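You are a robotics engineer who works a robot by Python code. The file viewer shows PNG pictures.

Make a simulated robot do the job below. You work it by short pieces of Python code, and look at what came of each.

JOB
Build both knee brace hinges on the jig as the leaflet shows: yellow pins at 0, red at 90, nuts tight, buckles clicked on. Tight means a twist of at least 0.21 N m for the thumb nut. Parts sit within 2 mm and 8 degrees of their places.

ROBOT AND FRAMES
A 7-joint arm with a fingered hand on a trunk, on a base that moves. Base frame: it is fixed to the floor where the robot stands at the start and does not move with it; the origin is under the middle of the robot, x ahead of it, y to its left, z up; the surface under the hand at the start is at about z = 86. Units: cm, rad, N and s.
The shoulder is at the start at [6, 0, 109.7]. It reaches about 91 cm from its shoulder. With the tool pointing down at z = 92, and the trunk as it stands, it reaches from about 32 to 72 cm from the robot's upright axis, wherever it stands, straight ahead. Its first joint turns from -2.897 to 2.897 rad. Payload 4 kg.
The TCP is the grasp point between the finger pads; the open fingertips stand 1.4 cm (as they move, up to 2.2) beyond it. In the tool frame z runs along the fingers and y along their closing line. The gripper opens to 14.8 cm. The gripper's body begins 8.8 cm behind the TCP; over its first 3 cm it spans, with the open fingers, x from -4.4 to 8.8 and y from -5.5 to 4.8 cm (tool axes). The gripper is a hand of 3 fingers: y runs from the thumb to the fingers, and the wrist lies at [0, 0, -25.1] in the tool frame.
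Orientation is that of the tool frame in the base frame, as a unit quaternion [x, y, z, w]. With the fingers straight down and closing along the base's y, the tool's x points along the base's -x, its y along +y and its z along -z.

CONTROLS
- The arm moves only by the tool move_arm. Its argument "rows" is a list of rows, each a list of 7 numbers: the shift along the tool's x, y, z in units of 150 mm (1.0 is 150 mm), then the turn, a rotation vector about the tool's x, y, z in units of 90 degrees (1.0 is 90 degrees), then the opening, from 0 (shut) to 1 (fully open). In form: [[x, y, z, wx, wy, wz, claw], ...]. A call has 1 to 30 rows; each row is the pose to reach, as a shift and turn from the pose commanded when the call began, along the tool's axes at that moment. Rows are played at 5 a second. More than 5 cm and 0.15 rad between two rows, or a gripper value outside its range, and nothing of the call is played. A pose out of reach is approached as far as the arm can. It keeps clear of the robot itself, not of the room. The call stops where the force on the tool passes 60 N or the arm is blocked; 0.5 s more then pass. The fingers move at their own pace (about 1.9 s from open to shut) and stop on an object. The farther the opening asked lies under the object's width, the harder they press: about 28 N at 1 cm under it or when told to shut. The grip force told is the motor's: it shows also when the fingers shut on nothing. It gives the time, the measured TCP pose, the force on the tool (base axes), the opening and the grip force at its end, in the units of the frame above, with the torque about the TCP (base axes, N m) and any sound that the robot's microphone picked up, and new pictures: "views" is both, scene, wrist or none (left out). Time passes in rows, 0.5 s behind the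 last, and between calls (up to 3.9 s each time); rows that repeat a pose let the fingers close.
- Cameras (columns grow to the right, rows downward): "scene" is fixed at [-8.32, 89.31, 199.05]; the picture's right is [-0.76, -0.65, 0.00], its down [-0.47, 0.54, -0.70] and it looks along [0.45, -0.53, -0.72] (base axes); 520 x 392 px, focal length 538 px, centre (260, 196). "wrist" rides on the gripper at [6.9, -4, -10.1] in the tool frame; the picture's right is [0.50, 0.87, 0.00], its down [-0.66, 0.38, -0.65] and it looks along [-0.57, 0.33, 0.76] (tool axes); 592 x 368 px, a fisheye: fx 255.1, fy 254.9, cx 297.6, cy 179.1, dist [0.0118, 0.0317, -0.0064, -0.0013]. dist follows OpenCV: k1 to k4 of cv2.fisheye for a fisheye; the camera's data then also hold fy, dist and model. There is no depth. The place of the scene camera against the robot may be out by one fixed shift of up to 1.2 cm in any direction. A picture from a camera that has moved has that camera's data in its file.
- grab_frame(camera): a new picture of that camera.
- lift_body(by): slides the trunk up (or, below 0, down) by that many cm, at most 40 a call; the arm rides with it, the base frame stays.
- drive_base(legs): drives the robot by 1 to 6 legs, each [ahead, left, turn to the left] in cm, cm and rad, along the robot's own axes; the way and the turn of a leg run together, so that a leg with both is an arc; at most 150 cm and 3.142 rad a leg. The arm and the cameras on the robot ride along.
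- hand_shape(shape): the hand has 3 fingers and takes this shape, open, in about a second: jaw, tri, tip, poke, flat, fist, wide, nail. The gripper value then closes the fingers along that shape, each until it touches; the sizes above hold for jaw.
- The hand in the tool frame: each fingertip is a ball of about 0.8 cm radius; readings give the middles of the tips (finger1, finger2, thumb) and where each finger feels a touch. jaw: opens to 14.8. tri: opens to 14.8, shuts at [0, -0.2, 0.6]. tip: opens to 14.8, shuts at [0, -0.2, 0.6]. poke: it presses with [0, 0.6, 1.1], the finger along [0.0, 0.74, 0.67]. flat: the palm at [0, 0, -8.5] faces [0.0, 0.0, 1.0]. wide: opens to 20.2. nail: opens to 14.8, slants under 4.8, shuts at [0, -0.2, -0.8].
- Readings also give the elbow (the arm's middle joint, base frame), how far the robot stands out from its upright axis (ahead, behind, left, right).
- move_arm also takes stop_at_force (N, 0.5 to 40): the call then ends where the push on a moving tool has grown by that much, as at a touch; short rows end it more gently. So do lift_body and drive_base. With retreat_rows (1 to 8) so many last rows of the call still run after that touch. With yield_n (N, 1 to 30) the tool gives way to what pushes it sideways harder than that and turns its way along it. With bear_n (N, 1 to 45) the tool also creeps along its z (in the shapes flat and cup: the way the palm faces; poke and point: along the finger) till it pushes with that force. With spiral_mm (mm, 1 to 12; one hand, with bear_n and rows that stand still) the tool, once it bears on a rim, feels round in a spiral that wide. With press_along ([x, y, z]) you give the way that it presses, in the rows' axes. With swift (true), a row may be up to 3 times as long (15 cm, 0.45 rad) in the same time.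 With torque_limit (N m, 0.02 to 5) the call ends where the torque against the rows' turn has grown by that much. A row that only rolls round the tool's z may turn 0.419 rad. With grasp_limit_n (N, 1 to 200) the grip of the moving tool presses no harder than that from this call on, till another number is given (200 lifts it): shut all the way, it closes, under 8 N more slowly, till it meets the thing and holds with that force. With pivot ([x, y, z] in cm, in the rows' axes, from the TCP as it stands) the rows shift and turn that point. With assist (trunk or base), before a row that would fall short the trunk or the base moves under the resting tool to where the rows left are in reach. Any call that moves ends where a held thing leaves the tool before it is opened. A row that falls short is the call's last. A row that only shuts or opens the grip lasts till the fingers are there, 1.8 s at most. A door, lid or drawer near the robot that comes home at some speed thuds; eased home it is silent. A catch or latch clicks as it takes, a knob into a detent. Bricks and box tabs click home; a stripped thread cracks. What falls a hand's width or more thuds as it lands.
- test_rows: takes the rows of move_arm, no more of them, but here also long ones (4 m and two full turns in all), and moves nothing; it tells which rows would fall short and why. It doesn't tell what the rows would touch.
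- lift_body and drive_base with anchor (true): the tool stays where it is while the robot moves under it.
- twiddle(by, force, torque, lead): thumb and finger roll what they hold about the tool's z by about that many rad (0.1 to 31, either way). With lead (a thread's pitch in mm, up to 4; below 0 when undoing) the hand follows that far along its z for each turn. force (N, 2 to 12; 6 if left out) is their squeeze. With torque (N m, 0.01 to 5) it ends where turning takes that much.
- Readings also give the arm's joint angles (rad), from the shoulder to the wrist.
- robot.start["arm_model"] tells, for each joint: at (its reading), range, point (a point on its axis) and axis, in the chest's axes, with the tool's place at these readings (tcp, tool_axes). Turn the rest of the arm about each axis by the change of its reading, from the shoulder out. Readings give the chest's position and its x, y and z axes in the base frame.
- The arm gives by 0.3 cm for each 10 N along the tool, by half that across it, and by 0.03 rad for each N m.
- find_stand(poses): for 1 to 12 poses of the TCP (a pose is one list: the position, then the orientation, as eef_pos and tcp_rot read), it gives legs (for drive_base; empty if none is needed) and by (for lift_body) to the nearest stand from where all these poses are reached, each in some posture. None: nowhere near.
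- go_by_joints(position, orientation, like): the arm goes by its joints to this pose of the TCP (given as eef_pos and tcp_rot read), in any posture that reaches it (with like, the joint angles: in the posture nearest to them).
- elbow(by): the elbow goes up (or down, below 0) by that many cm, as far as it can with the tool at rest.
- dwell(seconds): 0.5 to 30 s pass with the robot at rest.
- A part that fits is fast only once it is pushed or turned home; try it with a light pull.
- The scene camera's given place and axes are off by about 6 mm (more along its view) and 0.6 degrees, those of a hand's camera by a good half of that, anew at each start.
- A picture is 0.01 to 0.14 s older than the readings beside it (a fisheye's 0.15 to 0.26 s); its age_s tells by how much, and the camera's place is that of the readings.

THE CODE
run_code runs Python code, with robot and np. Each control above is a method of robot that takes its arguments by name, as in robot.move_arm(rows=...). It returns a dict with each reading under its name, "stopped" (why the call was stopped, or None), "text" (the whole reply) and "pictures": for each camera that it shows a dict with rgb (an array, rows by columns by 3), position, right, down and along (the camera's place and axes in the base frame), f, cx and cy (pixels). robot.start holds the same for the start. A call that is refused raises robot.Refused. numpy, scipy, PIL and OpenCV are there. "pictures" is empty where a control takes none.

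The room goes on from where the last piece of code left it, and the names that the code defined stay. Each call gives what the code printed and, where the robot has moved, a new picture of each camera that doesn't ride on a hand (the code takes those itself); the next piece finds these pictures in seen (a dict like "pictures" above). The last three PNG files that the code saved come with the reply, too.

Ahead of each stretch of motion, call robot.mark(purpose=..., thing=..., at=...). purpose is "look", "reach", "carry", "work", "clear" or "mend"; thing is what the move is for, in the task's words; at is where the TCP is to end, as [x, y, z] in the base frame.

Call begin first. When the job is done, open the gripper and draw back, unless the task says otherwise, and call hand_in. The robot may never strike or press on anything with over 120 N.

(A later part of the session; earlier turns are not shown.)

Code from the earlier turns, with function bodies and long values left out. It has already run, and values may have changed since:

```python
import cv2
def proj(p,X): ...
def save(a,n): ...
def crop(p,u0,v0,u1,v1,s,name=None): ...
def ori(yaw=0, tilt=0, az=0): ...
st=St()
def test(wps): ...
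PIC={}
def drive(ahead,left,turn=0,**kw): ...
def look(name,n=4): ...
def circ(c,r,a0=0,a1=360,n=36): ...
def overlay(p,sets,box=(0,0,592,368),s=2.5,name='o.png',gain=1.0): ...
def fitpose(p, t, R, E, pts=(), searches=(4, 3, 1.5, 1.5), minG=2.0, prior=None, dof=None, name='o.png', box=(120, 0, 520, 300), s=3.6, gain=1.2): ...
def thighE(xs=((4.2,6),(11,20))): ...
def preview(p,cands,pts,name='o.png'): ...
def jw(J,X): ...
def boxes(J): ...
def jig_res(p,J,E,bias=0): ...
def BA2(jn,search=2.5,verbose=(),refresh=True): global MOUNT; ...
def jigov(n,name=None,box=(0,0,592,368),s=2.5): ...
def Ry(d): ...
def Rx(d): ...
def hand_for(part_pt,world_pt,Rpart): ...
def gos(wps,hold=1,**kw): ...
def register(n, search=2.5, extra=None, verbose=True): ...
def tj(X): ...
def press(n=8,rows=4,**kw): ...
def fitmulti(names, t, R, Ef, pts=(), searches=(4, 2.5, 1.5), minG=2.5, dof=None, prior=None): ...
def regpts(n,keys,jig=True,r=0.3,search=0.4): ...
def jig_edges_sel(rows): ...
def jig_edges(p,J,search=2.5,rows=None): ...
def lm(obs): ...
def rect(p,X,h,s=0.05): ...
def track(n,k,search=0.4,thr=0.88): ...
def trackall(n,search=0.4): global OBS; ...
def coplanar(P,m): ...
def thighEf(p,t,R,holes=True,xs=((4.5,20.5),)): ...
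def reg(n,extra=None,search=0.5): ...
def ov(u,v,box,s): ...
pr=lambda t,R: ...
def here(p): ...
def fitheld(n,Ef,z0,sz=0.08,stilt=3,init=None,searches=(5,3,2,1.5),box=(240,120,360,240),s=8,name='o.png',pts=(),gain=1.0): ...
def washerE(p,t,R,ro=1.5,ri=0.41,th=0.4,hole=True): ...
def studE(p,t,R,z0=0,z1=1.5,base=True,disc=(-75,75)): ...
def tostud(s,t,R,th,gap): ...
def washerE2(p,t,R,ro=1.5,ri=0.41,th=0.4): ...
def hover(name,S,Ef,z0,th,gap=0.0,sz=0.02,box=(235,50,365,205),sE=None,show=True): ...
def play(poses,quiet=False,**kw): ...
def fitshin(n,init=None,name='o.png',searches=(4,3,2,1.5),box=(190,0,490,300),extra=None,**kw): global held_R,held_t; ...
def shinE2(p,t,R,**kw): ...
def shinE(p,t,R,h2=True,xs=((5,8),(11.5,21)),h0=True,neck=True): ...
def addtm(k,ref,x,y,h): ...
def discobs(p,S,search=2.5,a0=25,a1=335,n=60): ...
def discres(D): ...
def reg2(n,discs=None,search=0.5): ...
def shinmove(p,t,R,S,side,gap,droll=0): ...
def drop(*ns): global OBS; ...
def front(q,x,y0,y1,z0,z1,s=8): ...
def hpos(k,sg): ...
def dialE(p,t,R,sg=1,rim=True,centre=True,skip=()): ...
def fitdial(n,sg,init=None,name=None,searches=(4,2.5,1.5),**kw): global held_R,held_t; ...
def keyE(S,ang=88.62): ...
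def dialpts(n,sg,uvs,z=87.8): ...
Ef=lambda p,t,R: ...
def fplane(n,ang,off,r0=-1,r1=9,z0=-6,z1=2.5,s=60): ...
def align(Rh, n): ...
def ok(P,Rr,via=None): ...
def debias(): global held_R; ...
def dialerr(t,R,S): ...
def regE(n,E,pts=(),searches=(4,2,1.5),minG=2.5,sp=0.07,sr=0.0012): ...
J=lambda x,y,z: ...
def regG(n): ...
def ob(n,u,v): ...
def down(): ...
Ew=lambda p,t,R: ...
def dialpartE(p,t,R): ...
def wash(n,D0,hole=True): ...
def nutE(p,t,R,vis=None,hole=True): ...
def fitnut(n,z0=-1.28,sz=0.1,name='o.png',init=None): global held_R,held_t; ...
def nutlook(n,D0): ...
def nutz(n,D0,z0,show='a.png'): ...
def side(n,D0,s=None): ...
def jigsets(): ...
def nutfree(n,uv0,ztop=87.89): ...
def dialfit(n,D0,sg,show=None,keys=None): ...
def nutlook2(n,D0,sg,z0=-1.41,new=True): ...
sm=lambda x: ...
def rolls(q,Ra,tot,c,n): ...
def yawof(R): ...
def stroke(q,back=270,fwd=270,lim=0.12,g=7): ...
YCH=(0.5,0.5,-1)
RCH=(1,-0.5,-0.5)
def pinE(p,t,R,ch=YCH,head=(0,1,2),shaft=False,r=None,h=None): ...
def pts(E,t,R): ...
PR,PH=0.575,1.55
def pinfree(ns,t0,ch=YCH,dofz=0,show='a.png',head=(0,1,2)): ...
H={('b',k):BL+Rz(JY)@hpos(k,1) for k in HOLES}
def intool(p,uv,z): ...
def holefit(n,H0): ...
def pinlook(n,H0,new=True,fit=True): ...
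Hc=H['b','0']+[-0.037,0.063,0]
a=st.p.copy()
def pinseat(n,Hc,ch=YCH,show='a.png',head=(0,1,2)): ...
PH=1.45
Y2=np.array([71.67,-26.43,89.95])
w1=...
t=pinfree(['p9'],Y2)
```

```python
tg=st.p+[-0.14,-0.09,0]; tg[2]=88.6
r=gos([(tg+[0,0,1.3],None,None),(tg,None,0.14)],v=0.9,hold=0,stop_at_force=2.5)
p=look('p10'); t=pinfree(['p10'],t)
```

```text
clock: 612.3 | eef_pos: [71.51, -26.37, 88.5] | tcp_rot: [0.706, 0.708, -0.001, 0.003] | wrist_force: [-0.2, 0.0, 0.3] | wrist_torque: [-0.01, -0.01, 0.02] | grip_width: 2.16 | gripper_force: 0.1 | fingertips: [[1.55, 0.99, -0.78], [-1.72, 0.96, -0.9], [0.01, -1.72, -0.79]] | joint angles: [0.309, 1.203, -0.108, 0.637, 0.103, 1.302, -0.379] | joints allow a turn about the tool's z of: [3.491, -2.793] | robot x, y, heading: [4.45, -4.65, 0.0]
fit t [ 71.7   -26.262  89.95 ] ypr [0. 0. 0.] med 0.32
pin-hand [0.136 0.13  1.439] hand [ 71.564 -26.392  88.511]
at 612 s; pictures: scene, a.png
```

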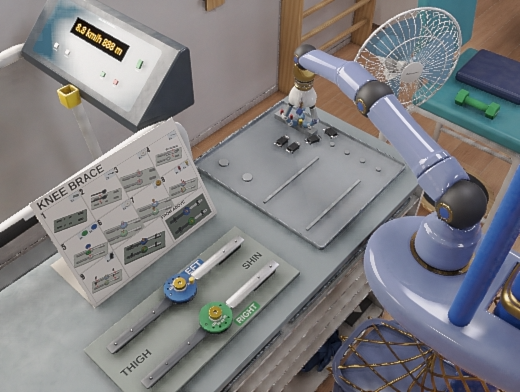

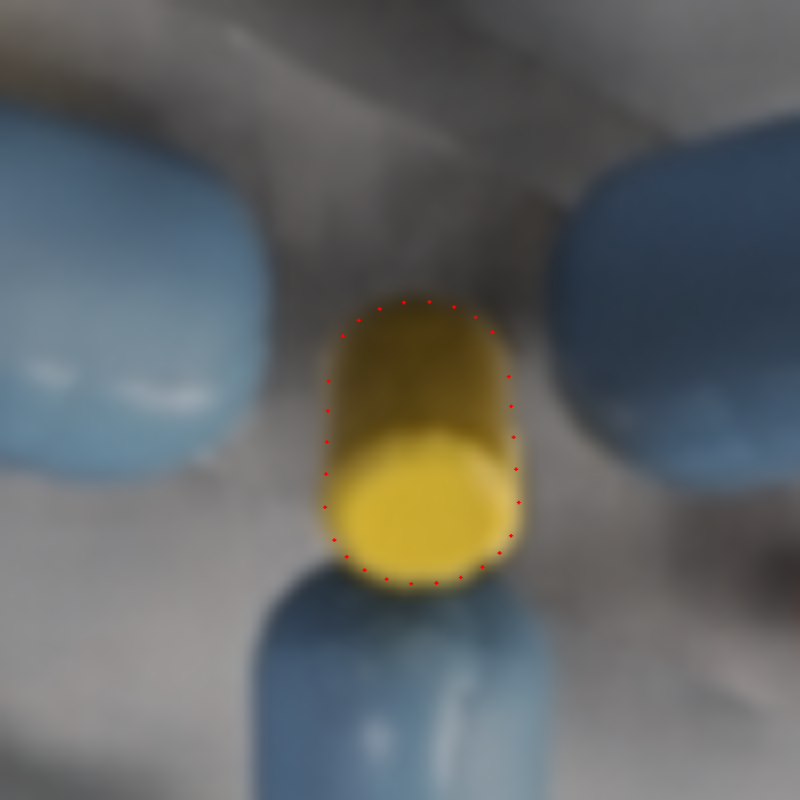

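```python
q=st.p+[0.06,0.06,0.0]
r=play([(q,st.R,0.12)]+[(q,st.R,0)]*6,grasp_limit_n=8)
if len(r.get('touch') or [])>=0:
    robot.mark(purpose='carry',thing='second yellow pin',at=[float(x) for x in H['g','0']])
    a=st.p.copy()
    r=gos([(a+[0,0,2.0],None,None,0.6),(a+[0,0,3.2],None,None,1.0)],hold=0,stop_at_force=6)
    p=look('p11'); ax=np.array([p['P']+p['R']@np.array([0,0,z]) for z in np.arange(-2,4.01,0.5)]); overlay(p,[ax],(275,125,325,205),11,'a.png')
```

```text
clock: 614.7 | eef_pos: [71.67, -26.41, 88.52] | tcp_rot: [0.706, 0.708, -0.001, 0.003] | wrist_force: [-0.4, 0.2, 0.8] | mean force: [-0.54, 0.06, -0.15] | wrist_torque: [-0.01, 0.02, -0.02] | grip_width: 0.92 | gripper_force: 7.9 | fingertips: [[0.96, 0.52, -0.95], [-1.11, 0.65, -0.91], [0.03, -1.12, -0.83]] | touch: [[0.42, 0.37, -0.83], [-0.62, 0.46, -0.9], [-0.05, -0.6, -0.75]] | joint angles: [0.307, 1.208, -0.108, 0.628, 0.103, 1.307, -0.375] | joints allow a turn about the tool's z of: [3.491, -2.793] | robot x, y, heading: [4.45, -4.65, 0.0]
clock: 616.6 | eef_pos: [71.7, -26.5, 91.75] | tcp_rot: [0.706, 0.708, 0.0, 0.003] | wrist_force: [-0.3, -0.2, 0.1] | wrist_torque: [0.02, 0.0, 0.0] | grip_width: 0.92 | gripper_force: 8.1 | fingertips: [[0.96, 0.52, -0.95], [-1.11, 0.65, -0.91], [0.03, -1.12, -0.83]] | touch: [[0.39, 0.33, -0.9], [-0.53, 0.36, -0.93], [-0.05, -0.51, -0.8]] | joint angles: [0.311, 1.18, -0.108, 0.583, 0.099, 1.377, -0.374] | joints allow a turn about the tool's z of: [3.491, -2.793] | robot x, y, heading: [4.45, -4.65, 0.0]
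at 617 s; pictures: scene, a.png
```

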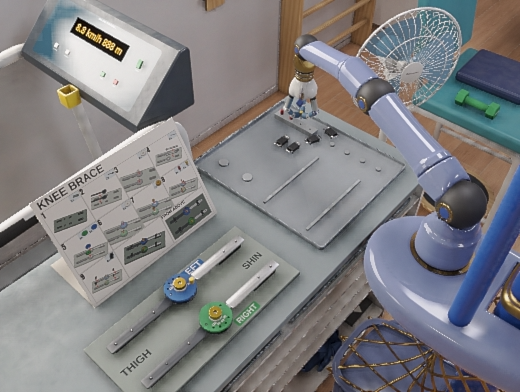

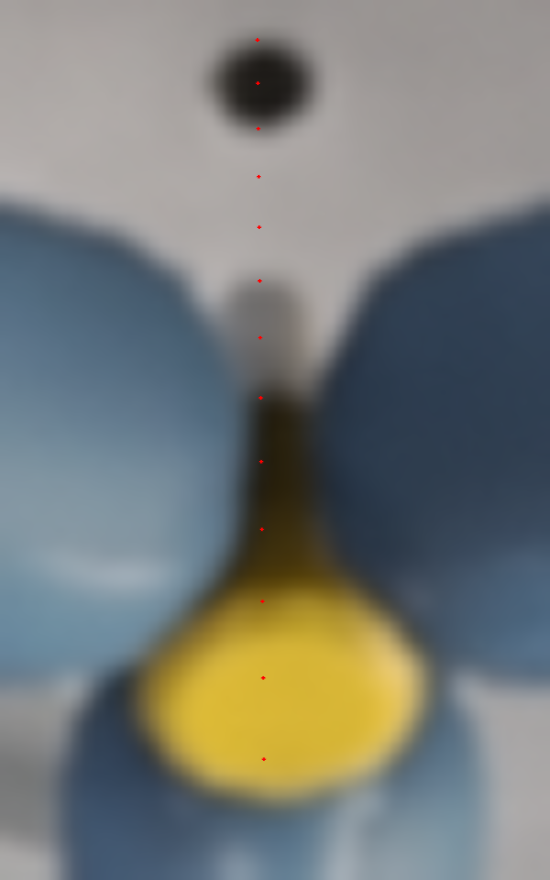

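```python
tipT=np.array([-0.05,0.055,1.31])
Rg=ori(24); tg=H['g','0']+[0,0,0.95]-Rg@tipT
w1=[(st.p+[-2,3,2.7],None,None,2.5),(np.array([52,10,96.5]),ori(-25),None,4),(tg+[0.5,-3,2.6],Rg,None,3.5),(tg,None,None,1.5)]
test(w1)
r=gos(w1,hold=1)
d=pinlook('p12',H['g','0']); crop(PIC['p12'],180,50,400,230,4,'b.png')
```

```text
25 every row is in reach
fingertips at the last pose, as now bent (base frame): [[41.6, 42.7, 94.0], [43.5, 43.6, 94.0], [43.1, 41.6, 94.0]]
clock: 622.1 | eef_pos: [42.81, 42.58, 93.18] | tcp_rot: [-0.205, 0.979, 0.001, 0.0] | wrist_force: [0.0, -0.3, 0.2] | wrist_torque: [0.01, 0.02, -0.01] | grip_width: 0.92 | gripper_force: 8.2 | fingertips: [[0.96, 0.52, -0.95], [-1.11, 0.65, -0.91], [0.03, -1.12, -0.83]] | touch: [[0.35, 0.33, -0.91], [-0.59, 0.33, -0.8], [-0.14, -0.64, -0.81]] | joint angles: [-0.738, 0.852, 0.405, 1.241, -0.335, 1.112, -0.817] | joints allow a turn about the tool's z of: [4.363, -2.443] | robot x, y, heading: [4.45, -4.65, 0.0]
reg p12 0 [-0.04   0.084 -0.048] [-0.218  0.116  0.412] sd [0.012 0.016 0.038] med 0.22 cmd-act [-0.119 -0.096  0.082]
{'jH': 0.06, 'jG': 0.13, 'jT': 0.14, 'jR': 0.1, 'jr0': 0.03, 'jr1': 0.14}
fit t [42.5   42.767 90.951] ypr [0. 0. 0.] med 0.82
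hole [-0.178  0.074  0.   ] move [-0.297 -0.024 -0.868] P [42.774 42.718 93.128]
at 622 s; pictures: scene, a.png, b.png
```

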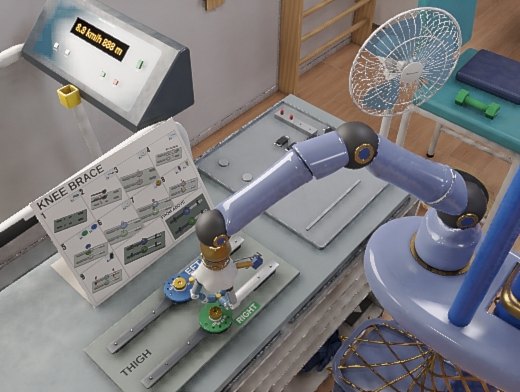

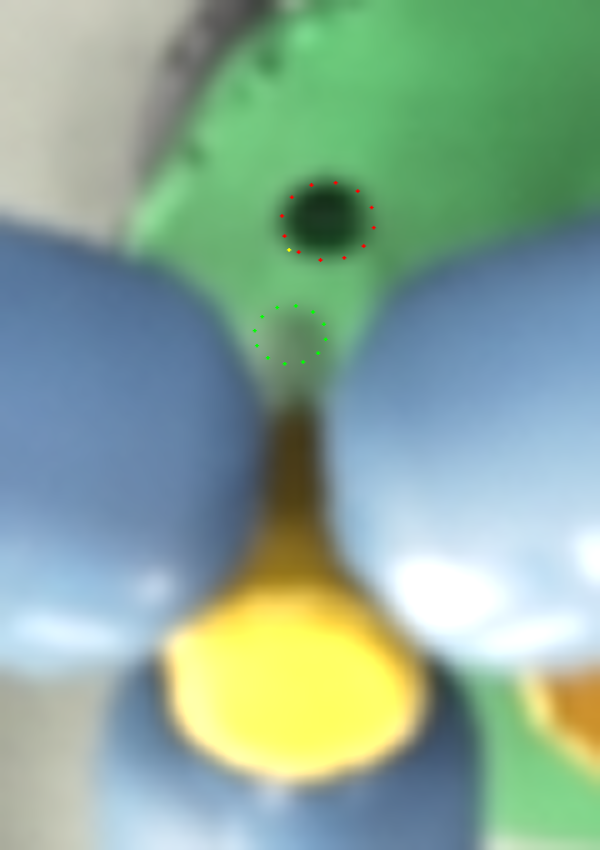

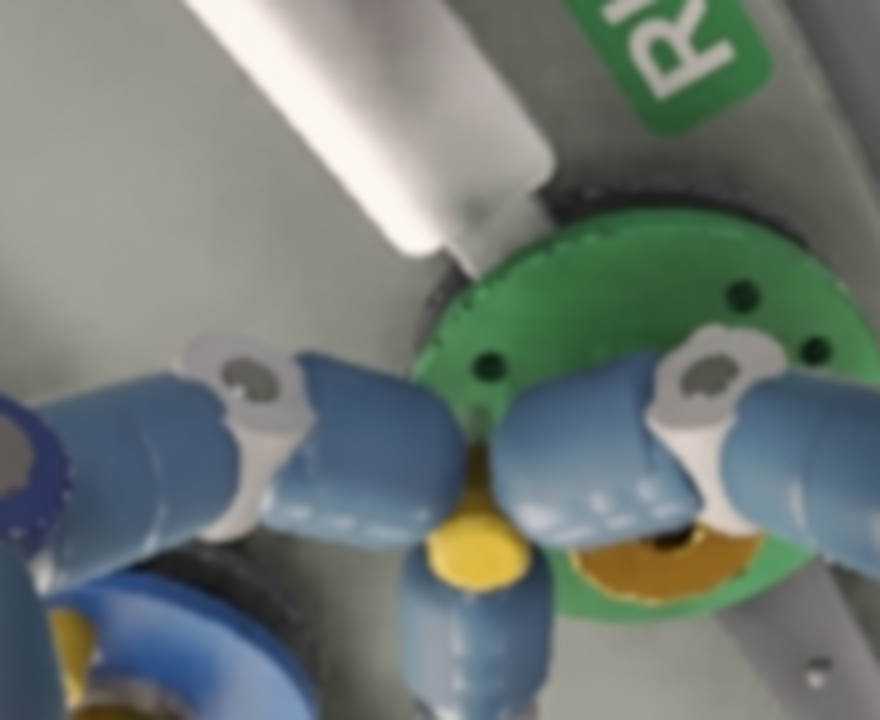

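```python
Hc=H['g','0']+[-0.178,0.074,0]; a=st.p.copy()
r=gos([(a+[d[0]*0.9,d[1],-0.55],None,None)],v=0.4,smooth=0.3,hold=1,stop_at_force=2)
d=pinlook('p13',Hc,fit=False)
```

```text
clock: 623.1 | eef_pos: [42.54, 42.48, 92.63] | tcp_rot: [-0.205, 0.979, 0.002, 0.001] | wrist_force: [-0.3, 0.5, -0.6] | wrist_torque: [-0.03, 0.0, -0.02] | grip_width: 0.92 | gripper_force: 8.4 | fingertips: [[0.96, 0.52, -0.95], [-1.11, 0.65, -0.91], [0.03, -1.12, -0.83]] | touch: [[0.35, 0.28, -0.86], [-0.64, 0.37, -0.89], [-0.05, -0.68, -0.9]] | joint angles: [-0.74, 0.852, 0.403, 1.264, -0.337, 1.089, -0.808] | joints allow a turn about the tool's z of: [4.363, -2.443] | robot x, y, heading: [4.45, -4.65, 0.0]
reg p13 0 [-0.006  0.028  0.01 ] [ 0.045 -0.005  0.785] sd [0.01  0.014 0.034] med 0.21 cmd-act [-0.129 -0.019  0.103]
{'jH': 0.12, 'jG': 0.1, 'jT': 0.25, 'jR': 0.08, 'jr0': 0.01, 'jr1': 0.13, 'jr2': 0.06}
hole [0. 0. 0.] move [-0.041  0.076 -0.297] P [42.516 42.617 92.557]
at 623 s; pictures: scene, a.png
```

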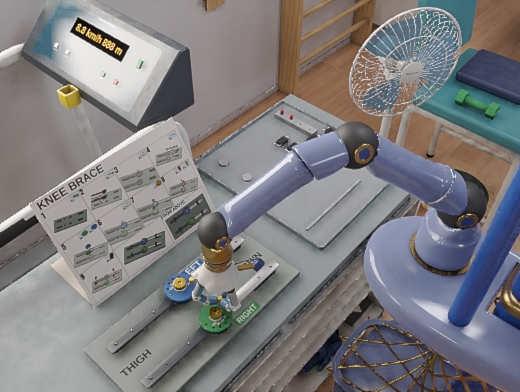

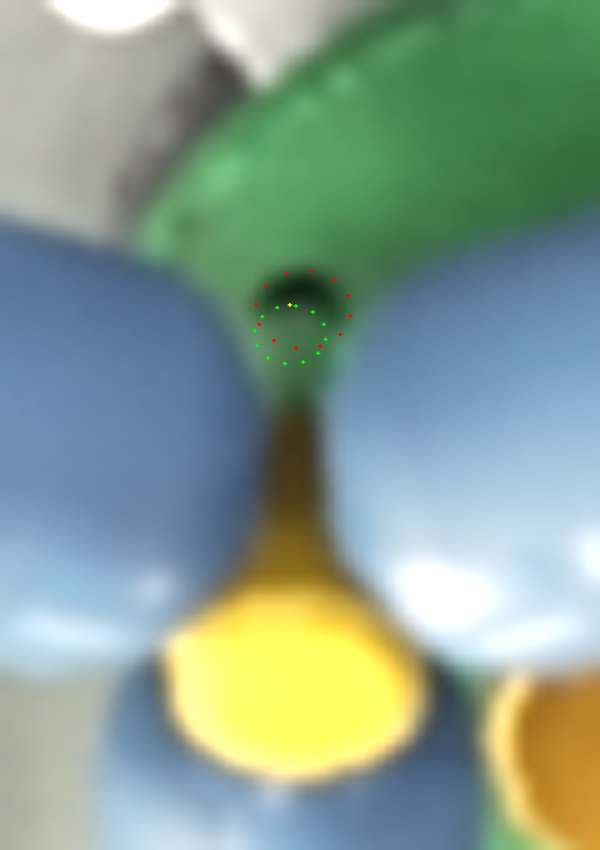

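```python
a=st.p+[-0.01,0.05,0]
r=play([(a+[0,0,-z],st.R,0) for z in (0.08,0.2,0.32,0.45,0.6,0.78,0.96,1.14,1.3,1.44,1.56,1.66)],stop_at_force=2.5)
d=pinlook('p14',Hc,fit=False)
```

```text
clock: 626.0 | eef_pos: [42.34, 42.73, 90.97] | tcp_rot: [-0.205, 0.979, 0.001, 0.0] | wrist_force: [1.0, -0.2, 1.5] | wrist_torque: [0.04, 0.02, 0.0] | grip_width: 0.72 | gripper_force: 8.0 | fingertips: [[0.85, 0.54, -0.81], [-1.0, 0.58, -0.87], [-0.02, -0.97, -0.87]] | touch: [[0.45, 0.32, -0.13], [-0.64, 0.24, -0.26], [-0.09, -0.61, -0.3]] | joint angles: [-0.745, 0.874, 0.398, 1.272, -0.346, 1.058, -0.803] | joints allow a turn about the tool's z of: [4.538, -2.443] | robot x, y, heading: [4.45, -4.65, 0.0]
reg p14 0 [ 0.089 -0.084 -0.04 ] [-0.175 -0.004  0.037] sd [0.009 0.014 0.033] med 0.19 cmd-act [-0.108 -0.033  0.083]
{'jH': 0.1, 'jG': 0.08, 'jT': 0.08, 'jR': 0.18, 'jr0': 0.01, 'jr1': 0.18, 'jr2': 0.04}
hole [0. 0. 0.] move [-0.009  0.012  1.343] P [42.486 42.681 90.918]
at 626 s; pictures: scene, a.png
```

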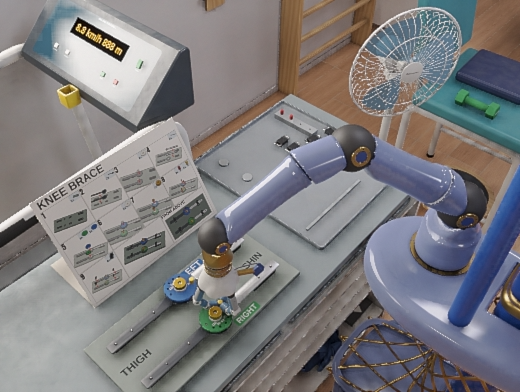

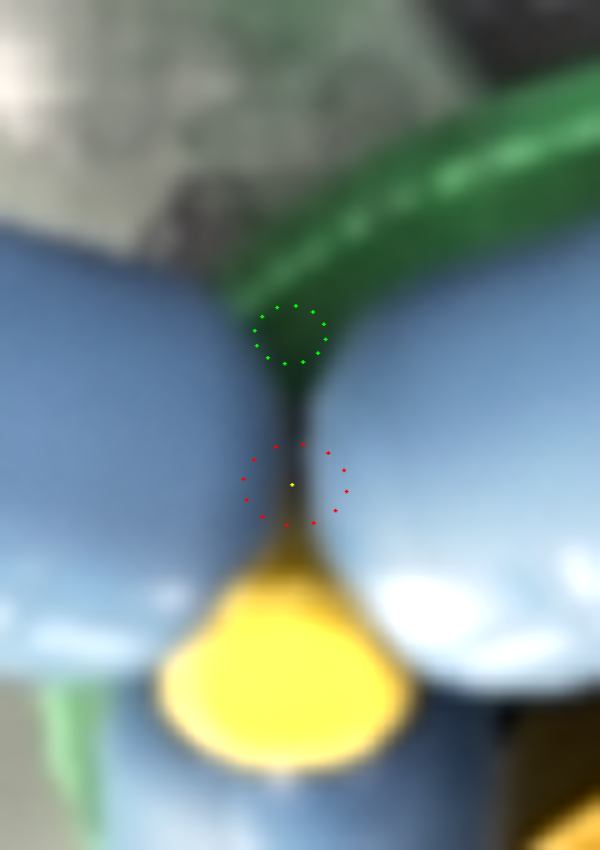

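```python
def letgo(up=2.4,c=0.15):
    a=st.p.copy()
    return play([(a+[0,0,0.05],st.R,c-0.02),(a+[0,0,0.1],st.R,c),(a+[0,0,0.15],st.R,c)]+[(a+[0,0,z*up/2.4],st.R,c) for z in (0.6,1.3,1.9,2.3,2.4)])
robot.mark(purpose='clear',thing='second yellow pin',at=[42.5,42.7,93.3])
r=letgo()
p=look('p15'); reg('p15'); t=pinseat('p15',Hc,ch=(1,0,-1))
```

```text
clock: 628.9 | eef_pos: [42.47, 42.73, 93.3] | tcp_rot: [-0.205, 0.979, 0.001, 0.0] | wrist_force: [0.2, 1.7, 0.0] | wrist_torque: [0.0, 0.04, 0.0] | grip_width: 2.17 | gripper_force: 0.1 | fingertips: [[1.69, 0.96, -0.76], [-1.58, 0.87, -0.82], [0.02, -1.91, -0.82]] | joint angles: [-0.742, 0.846, 0.407, 1.25, -0.333, 1.11, -0.81] | joints allow a turn about the tool's z of: [4.363, -2.443] | robot x, y, heading: [4.45, -4.65, 0.0]
reg p15 0 [ 0.064 -0.021 -0.105] [-0.262  0.002  0.216] sd [0.012 0.017 0.041] med 0.23 cmd-act [-0.112 -0.109  0.208]
{'jH': 0.05, 'jG': 0.12, 'jT': 0.09, 'jR': 0.08, 'jr0': 0.03, 'jr1': 0.18}
fit t [42.45  42.607 92.724] ypr [0. 0. 0.] med 0.3
top over dial [-0.05  -0.16   1.774]
at 629 s; pictures: scene, a.png
```

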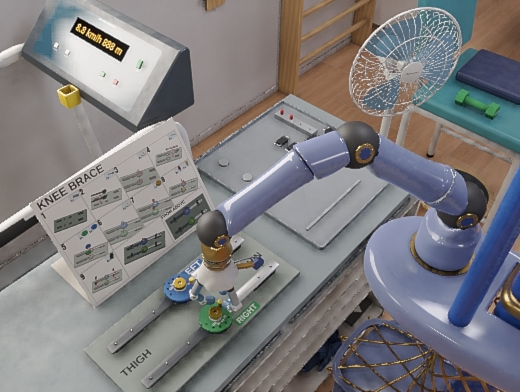

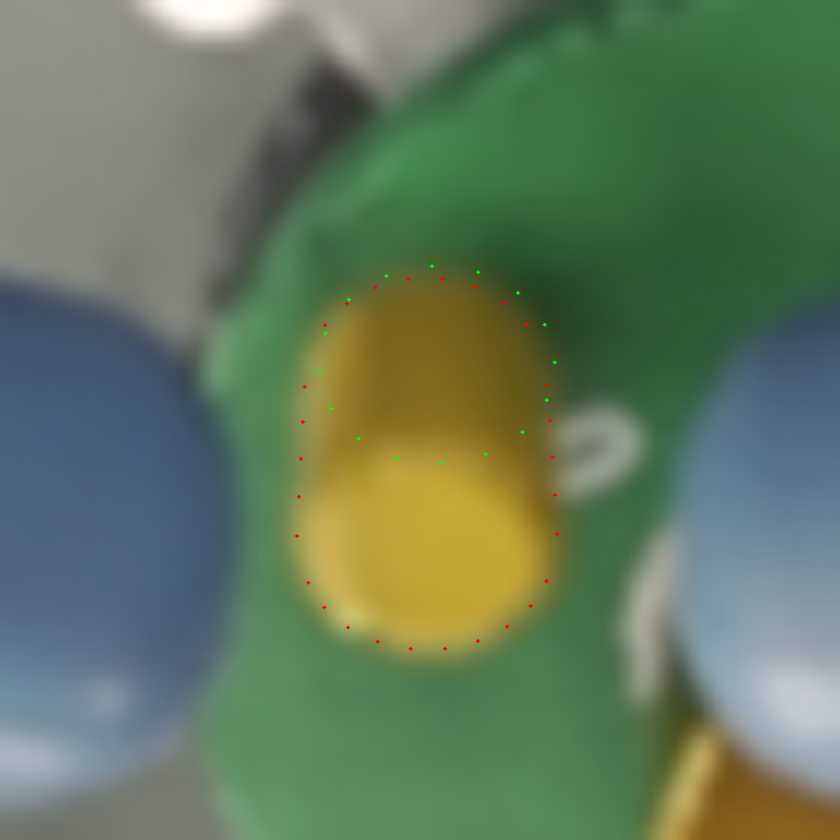

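```python
R1p=np.array([75.66,-26.42,89.95])
robot.mark(purpose='reach',thing='first red pin',at=[75.66,-26.42,88.5])
w1=[(st.p+[0,-2,2.6],None,0.16,2.5),(np.array([54,10,96.5]),ori(-35),None,4),(np.array([68,-12,95.]),ori(-90),None,4)]
r=gos(w1,hold=0)
r=drive(-0.05,-8.3)
Rr=ori(-90,1.6,-12)
w1=[(np.array([75.3,-26,93.]),Rr,None,3),(np.array([75.7,-26.38,90.8]),None,None,1.5)]
test(w1+[(np.array([75.75,-26.38,88.5]),None,None)])
```

```text
clock: 633.3 | eef_pos: [67.95, -11.9, 94.94] | tcp_rot: [0.708, 0.706, 0.002, -0.002] | wrist_force: [-0.2, 0.4, -0.2] | wrist_torque: [0.02, 0.02, -0.03] | grip_width: 2.4 | gripper_force: 0.1 | fingertips: [[1.78, 1.03, -0.86], [-1.73, 0.95, -0.79], [0.02, -2.01, -0.77]] | joint angles: [0.065, 0.826, -0.119, 1.173, 0.099, 1.152, -0.182] | joints allow a turn about the tool's z of: [3.491, -3.142] | robot x, y, heading: [4.45, -4.65, 0.0]
clock: 634.6 | eef_pos: [67.73, -20.24, 95.01] | tcp_rot: [0.707, 0.707, 0.001, -0.001] | wrist_force: [1.0, -0.4, -0.4] | wrist_torque: [0.02, -0.01, 0.0] | grip_width: 2.4 | gripper_force: 0.0 | fingertips: [[1.78, 1.03, -0.86], [-1.73, 0.95, -0.79], [0.02, -2.01, -0.77]] | joint angles: [0.061, 0.824, -0.119, 1.175, 0.096, 1.148, -0.182] | robot x, y, heading: [4.14, -12.64, -0.001]
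7 every row is in reach
fingertips at the last pose, as now bent (base frame): [[76.9, -24.5, 89.3], [76.9, -28.0, 89.3], [73.9, -26.3, 89.2]]
at 635 s; pictures: scene
```

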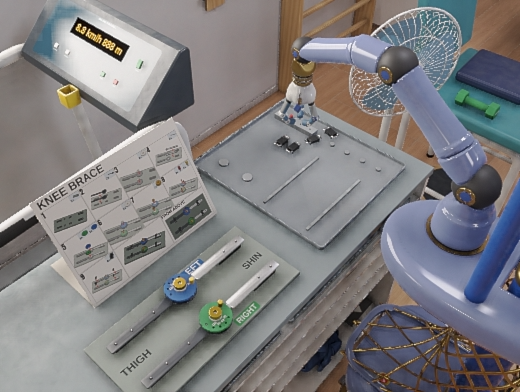

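```python
Rr=ori(-90,2.7,-12)
w1=[(np.array([75.1,-26,93.]),Rr,None,3),(np.array([75.65,-26.38,90.85]),None,None,1.5)]
r=gos(w1,hold=1)
p=look('p16'); t=pinfree(['p16'],R1p,ch=RCH)
save(cv2.resize(p['rgb'],None,fx=2,fy=2,interpolation=cv2.INTER_CUBIC),'b.png')
```

```text
clock: 636.4 | eef_pos: [75.88, -26.32, 90.91] | tcp_rot: [0.707, 0.707, 0.013, 0.02] | wrist_force: [-0.2, -0.5, -0.4] | wrist_torque: [-0.06, 0.03, -0.01] | grip_width: 2.4 | gripper_force: 0.0 | fingertips: [[1.78, 1.03, -0.86], [-1.73, 0.95, -0.79], [0.02, -2.01, -0.77]] | joint angles: [0.182, 1.272, -0.11, 0.421, 0.106, 1.403, -0.225] | joints allow a turn about the tool's z of: [3.316, -2.793] | robot x, y, heading: [4.14, -12.6, -0.001]
fit t [ 75.681 -26.477  89.95 ] ypr [0. 0. 0.] med 0.59
pin-hand [-0.213 -0.132 -0.92 ] hand [ 75.895 -26.345  90.87 ]
at 636 s; pictures: scene, a.png, b.png
```

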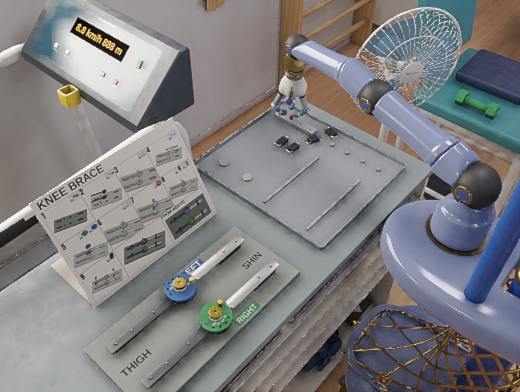

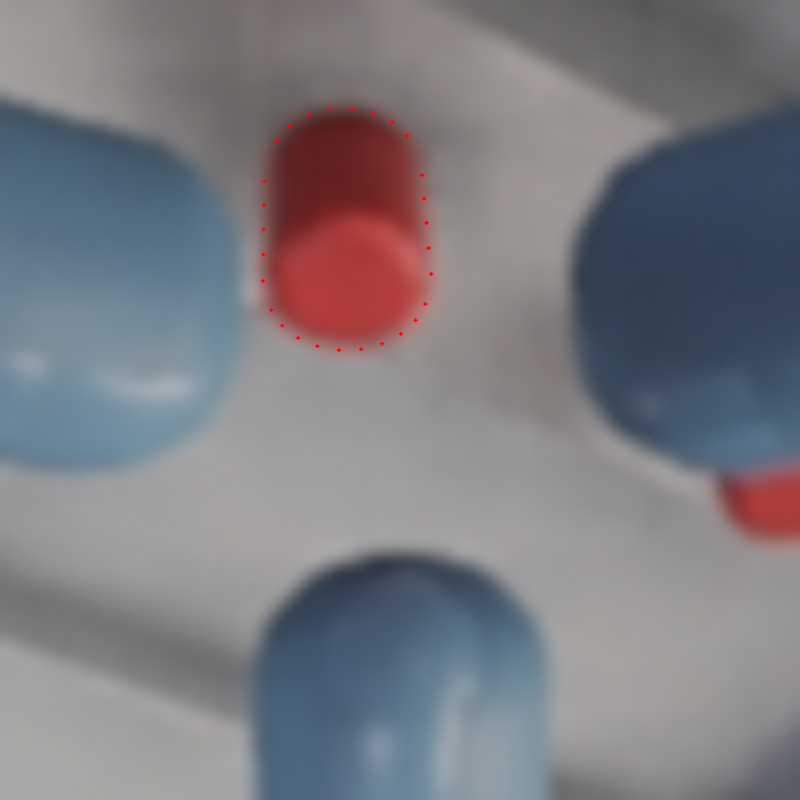

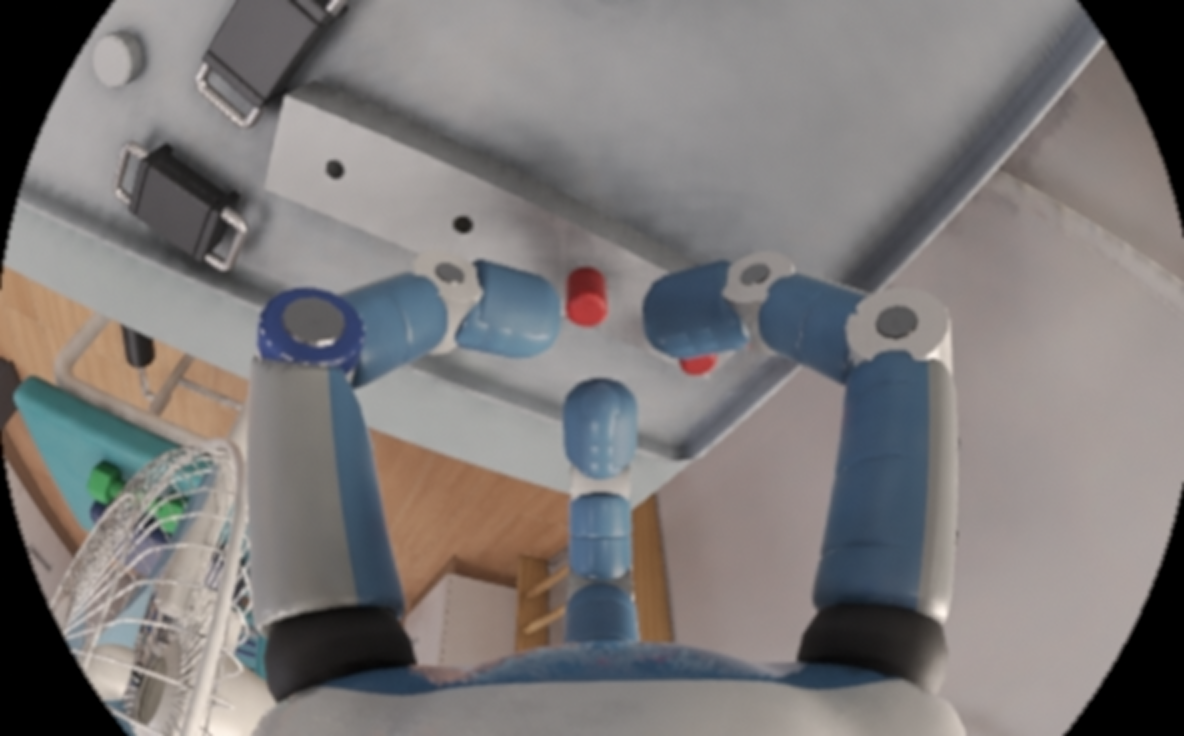

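```python
tg=st.p+[-0.2,-0.12,0]; tg[2]=88.62
r=gos([(tg+[0,0,1.4],None,None),(tg,None,0.14)],v=0.9,hold=0,stop_at_force=2.5)
p=look('p17'); t=pinfree(['p17'],t,ch=RCH)
```

```text
clock: 637.8 | eef_pos: [75.59, -26.39, 88.7] | tcp_rot: [0.707, 0.707, 0.013, 0.02] | wrist_force: [-0.8, 0.8, 0.4] | wrist_torque: [0.03, 0.0, -0.01] | grip_width: 2.23 | gripper_force: 0.0 | fingertips: [[1.63, 0.97, -0.77], [-1.61, 0.96, -0.79], [0.03, -1.87, -0.84]] | joint angles: [0.178, 1.257, -0.108, 0.522, 0.106, 1.318, -0.232] | joints allow a turn about the tool's z of: [3.316, -2.793] | robot x, y, heading: [4.14, -12.6, -0.001]
fit t [ 75.6   -26.393  89.95 ] ypr [0. 0. 0.] med 0.22
pin-hand [-0.012 -0.058  1.323] hand [ 75.612 -26.335  88.627]
at 638 s; pictures: scene, a.png
```

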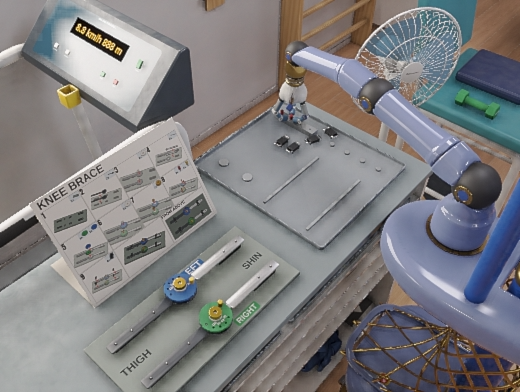

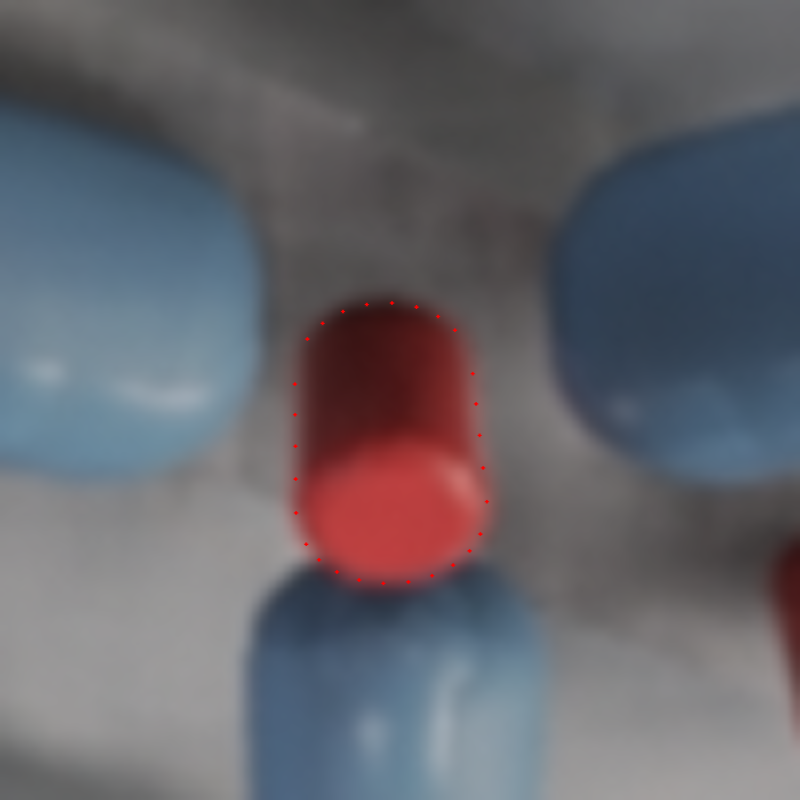

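```python
q=st.p+[-0.02,-0.04,-0.06]
r=play([(q,st.R,0.12)]+[(q,st.R,0)]*6,grasp_limit_n=8)
robot.mark(purpose='carry',thing='first red pin',at=[float(x) for x in H['g','90']])
a=st.p.copy()
r=gos([(a+[0,0,2.0],None,None,0.6),(a+[-0.1,0,3.2],None,None,1.0)],hold=0,stop_at_force=6)
p=look('p18'); ax=np.array([p['P']+p['R']@np.array([0,0,z]) for z in np.arange(-2,4.01,0.5)]); overlay(p,[ax],(275,125,325,205),11,'a.png')
```

```text
clock: 640.1 | eef_pos: [75.51, -26.36, 88.49] | tcp_rot: [0.707, 0.707, 0.013, 0.02] | wrist_force: [0.1, 0.4, -0.2] | mean force: [0.01, -0.18, -0.13] | wrist_torque: [0.03, -0.01, -0.02] | grip_width: 0.86 | gripper_force: 5.5 | fingertips: [[0.98, 0.61, -0.91], [-1.07, 0.59, -0.76], [0.01, -1.22, -0.79]] | touch: [[0.47, 0.35, -0.92], [-0.55, 0.32, -0.73], [0.01, -0.66, -0.81]] | joint angles: [0.178, 1.255, -0.108, 0.529, 0.106, 1.312, -0.234] | joints allow a turn about the tool's z of: [3.316, -2.793] | robot x, y, heading: [4.14, -12.6, -0.001]
clock: 642.5 | eef_pos: [75.41, -26.41, 91.8] | tcp_rot: [0.707, 0.707, 0.013, 0.02] | wrist_force: [-0.1, -0.5, -0.2] | wrist_torque: [0.0, 0.02, -0.02] | grip_width: 0.86 | gripper_force: 5.8 | fingertips: [[0.98, 0.61, -0.91], [-1.07, 0.59, -0.76], [0.01, -1.22, -0.79]] | touch: [[0.53, 0.32, -0.96], [-0.51, 0.32, -0.86], [0.04, -0.68, -0.84]] | joint angles: [0.18, 1.216, -0.108, 0.506, 0.103, 1.374, -0.232] | joints allow a turn about the tool's z of: [3.316, -2.793] | robot x, y, heading: [4.14, -12.6, -0.001]
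at 642 s; pictures: scene, a.png
```

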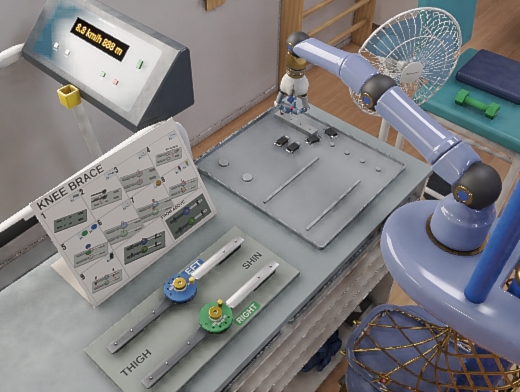

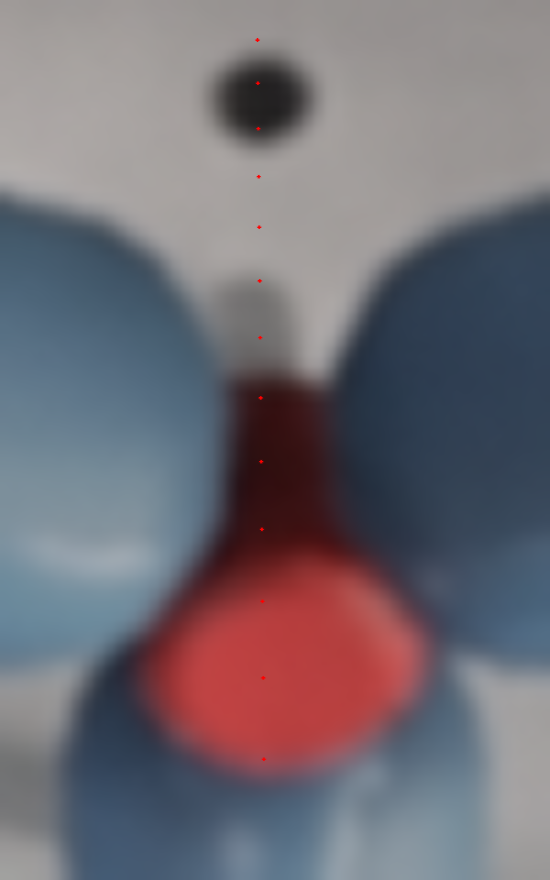

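```python
AL=np.array([0.866,-0.5,0]); LA=np.array([0.5,0.866,0])
tipT=-0.02*AL-0.04*LA+[0,0,1.31]
Rg=ori(4,2.5,75); Hg=H['g','90']+[0.0,0.1,0]; tg=Hg+[0,0,0.95]-Rg@tipT
w1=[(st.p+[-2.5,3,2.7],None,None,2.5),(np.array([52,10,96.5]),ori(-40,1,30),None,4),(tg+[0,-3.5,2.8],Rg,None,3.5),(tg,None,None,1.5)]
test(w1)
r=gos(w1,hold=1)
d=pinlook('p19',Hg); crop(PIC['p19'],180,50,400,230,4,'b.png')
```

```text
27 every row is in reach
fingertips at the last pose, as now bent (base frame): [[37.8, 47.4, 93.9], [39.8, 47.5, 93.8], [39.0, 45.7, 93.8]]
clock: 648.4 | eef_pos: [39.01, 46.82, 92.87] | tcp_rot: [-0.033, 0.999, 0.022, 0.006] | wrist_force: [0.0, -0.3, 0.4] | wrist_torque: [-0.01, -0.01, 0.01] | grip_width: 0.86 | gripper_force: 5.9 | fingertips: [[1.06, 0.43, -0.95], [-0.89, 0.68, -0.96], [0.01, -1.22, -0.79]] | touch: [[0.44, 0.29, -0.84], [-0.55, 0.36, -0.79], [-0.03, -0.63, -0.77]] | joint angles: [-1.033, 1.196, 0.325, 0.538, -0.295, 1.388, -0.436] | joints allow a turn about the tool's z of: [3.491, -2.618] | robot x, y, heading: [4.14, -12.6, -0.001]
reg p19 0 [ 0.022 -0.023  0.082] [ 0.17   0.013 -0.153] sd [0.011 0.01  0.02 ] med 0.27 cmd-act [-0.264  0.001  0.313]
{'jH': 0.16, 'jG': 0.04, 'jT': 0.04, 'jS': 0.11, 'jR': 0.16, 'jRG': 0.21, 'jr0': 0.13, 'jr1': 0.26, 'jr2': 0.05, 'jr3': 0.19, 'js3': 0.12}
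fit t [38.711 46.847 90.951] ypr [0. 0. 0.] med 0.74
hole [-0.042  0.007  0.   ] move [-0.303  0.005 -0.636] P [38.963 46.806 92.896]
at 648 s; pictures: scene, a.png, b.png
```

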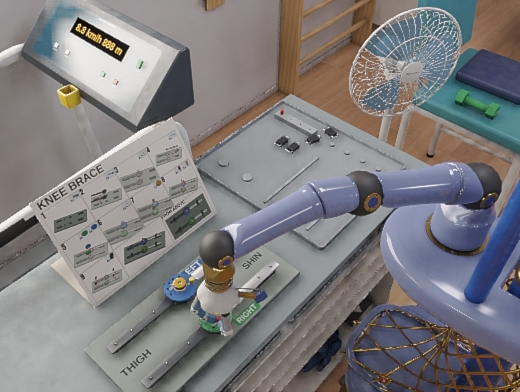

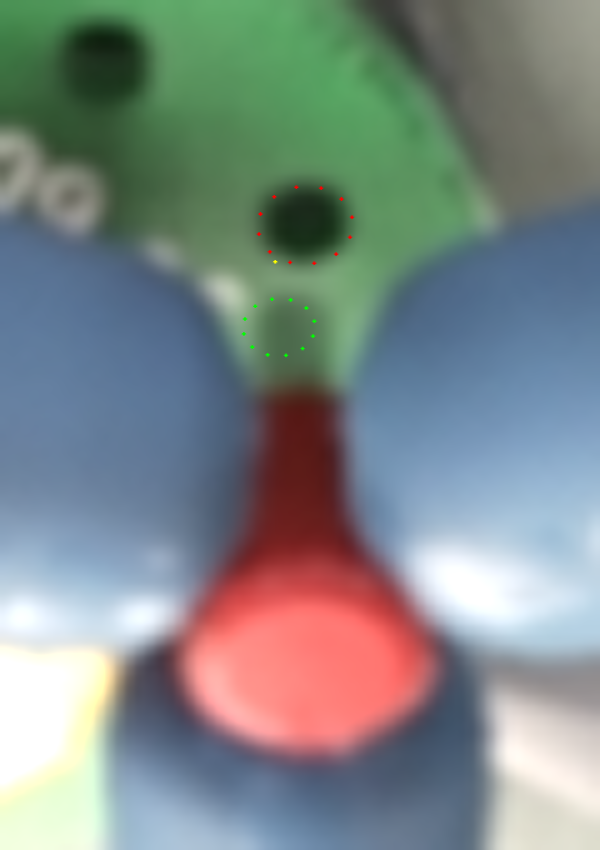

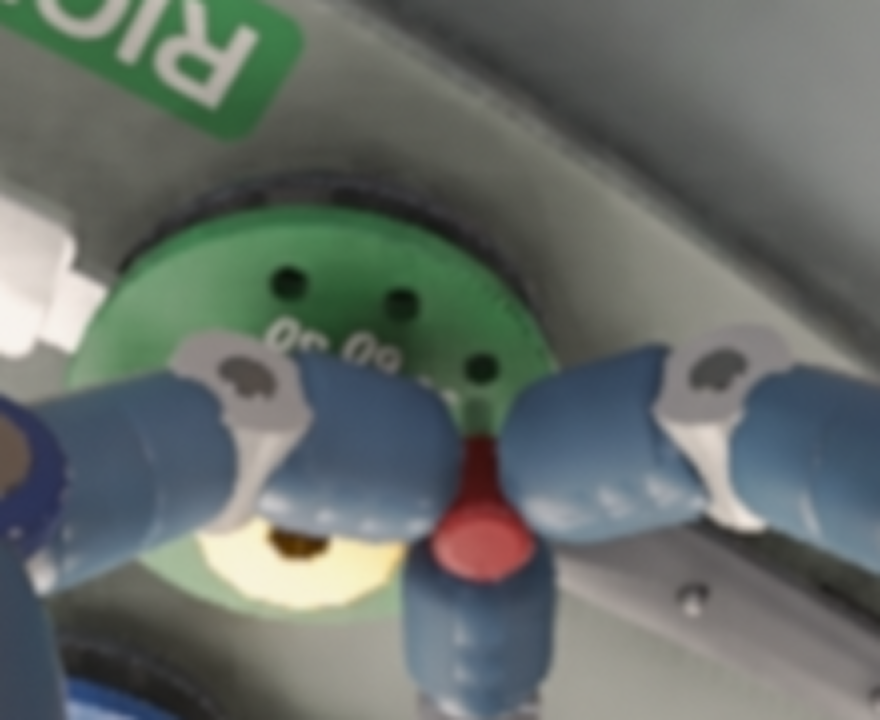

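```python
tipT=-0.02*AL-0.0*LA+[0,0,1.31]
Hc=Hg+[-0.042,0.007,0]; d=pinlook('p19',Hc,new=False,fit=False); a=st.p.copy()
r=gos([(a+[d[0],d[1],-0.33],None,None)],v=0.3,smooth=0.3,hold=1,stop_at_force=2)
d=pinlook('p20',Hc,fit=False)
```

```text
hole [0. 0. 0.] move [-0.281 -0.028 -0.638] P [38.963 46.806 92.896]
clock: 649.4 | eef_pos: [38.43, 47.03, 92.62] | tcp_rot: [-0.034, 0.999, 0.02, 0.006] | wrist_force: [0.5, 0.2, 0.3] | wrist_torque: [0.0, -0.02, 0.01] | grip_width: 0.86 | gripper_force: 6.1 | fingertips: [[1.06, 0.43, -0.95], [-0.89, 0.68, -0.96], [0.01, -1.22, -0.79]] | touch: [[0.49, 0.31, -0.96], [-0.49, 0.24, -0.79], [0.04, -0.55, -0.73]] | joint angles: [-1.04, 1.192, 0.323, 0.55, -0.298, 1.382, -0.433] | joints allow a turn about the tool's z of: [3.491, -2.618] | robot x, y, heading: [4.14, -12.6, -0.001]
reg p20 0 [0.178 0.01  0.1  ] [ 0.15  -0.11   0.502] sd [0.011 0.01  0.02 ] med 0.17 cmd-act [-0.23  -0.182  0.177]
{'jH': 0.14, 'jG': 0.07, 'jT': 0.04, 'jS': 0.02, 'jR': 0.17, 'jRG': 0.22, 'jr0': 0.13, 'jr1': 0.29, 'jr2': 0.04, 'jr3': 0.19, 'jr4': 0.11, 'js3': 0.03}
hole [0. 0. 0.] move [ 0.031 -0.179 -0.444] P [38.649 46.962 92.703]
at 649 s; pictures: scene, a.png
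```

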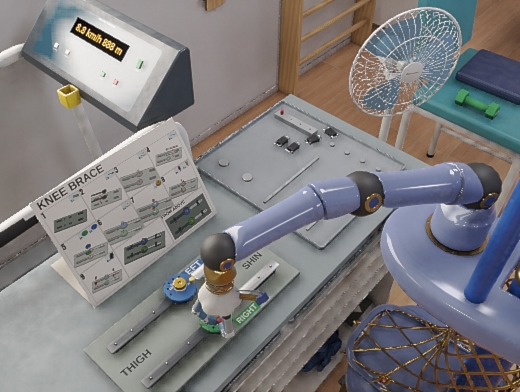

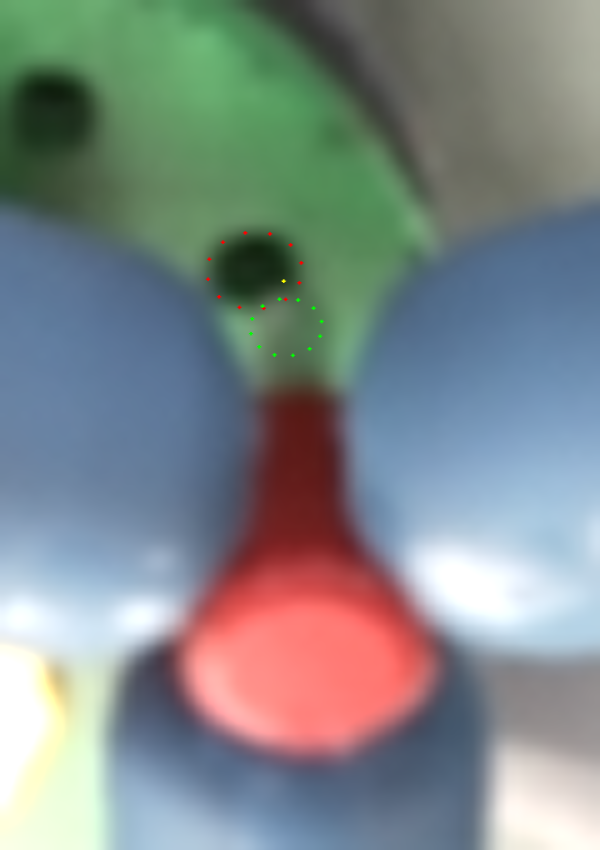

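```python
a=st.p.copy()
r=gos([(a+[d[0],d[1]*0.8,-0.25],None,None)],v=0.3,smooth=0.3,hold=1,stop_at_force=2)
d=pinlook('p21',Hc,fit=False)
```

```text
clock: 650.3 | eef_pos: [38.59, 46.69, 92.33] | tcp_rot: [-0.034, 0.999, 0.02, 0.005] | wrist_force: [0.5, 0.2, 0.2] | wrist_torque: [0.01, 0.02, -0.03] | grip_width: 0.81 | gripper_force: 5.7 | fingertips: [[1.03, 0.63, -0.85], [-0.99, 0.68, -0.86], [0.01, -1.22, -0.79]] | touch: [[0.55, 0.29, -0.91], [-0.52, 0.21, -0.81], [-0.04, -0.63, -0.86]] | joint angles: [-1.031, 1.182, 0.323, 0.583, -0.298, 1.361, -0.431] | joints allow a turn about the tool's z of: [3.665, -2.618] | robot x, y, heading: [4.14, -12.6, -0.001]
reg p21 0 [0.075 0.051 0.087] [ 0.204 -0.11   0.483] sd [0.011 0.009 0.019] med 0.24 cmd-act [-0.262 -0.141  0.211]
{'jH': 0.15, 'jG': 0.05, 'jT': 0.04, 'jS': 0.01, 'jR': 0.19, 'jRG': 0.2, 'jr0': 0.12, 'jr1': 0.25, 'jr2': 0.05, 'jr3': 0.21, 'jr4': 0.11, 'js3': 0.02}
hole [0. 0. 0.] move [-0.031  0.005 -0.16 ] P [38.712 46.778 92.419]
at 650 s; pictures: scene, a.png
```

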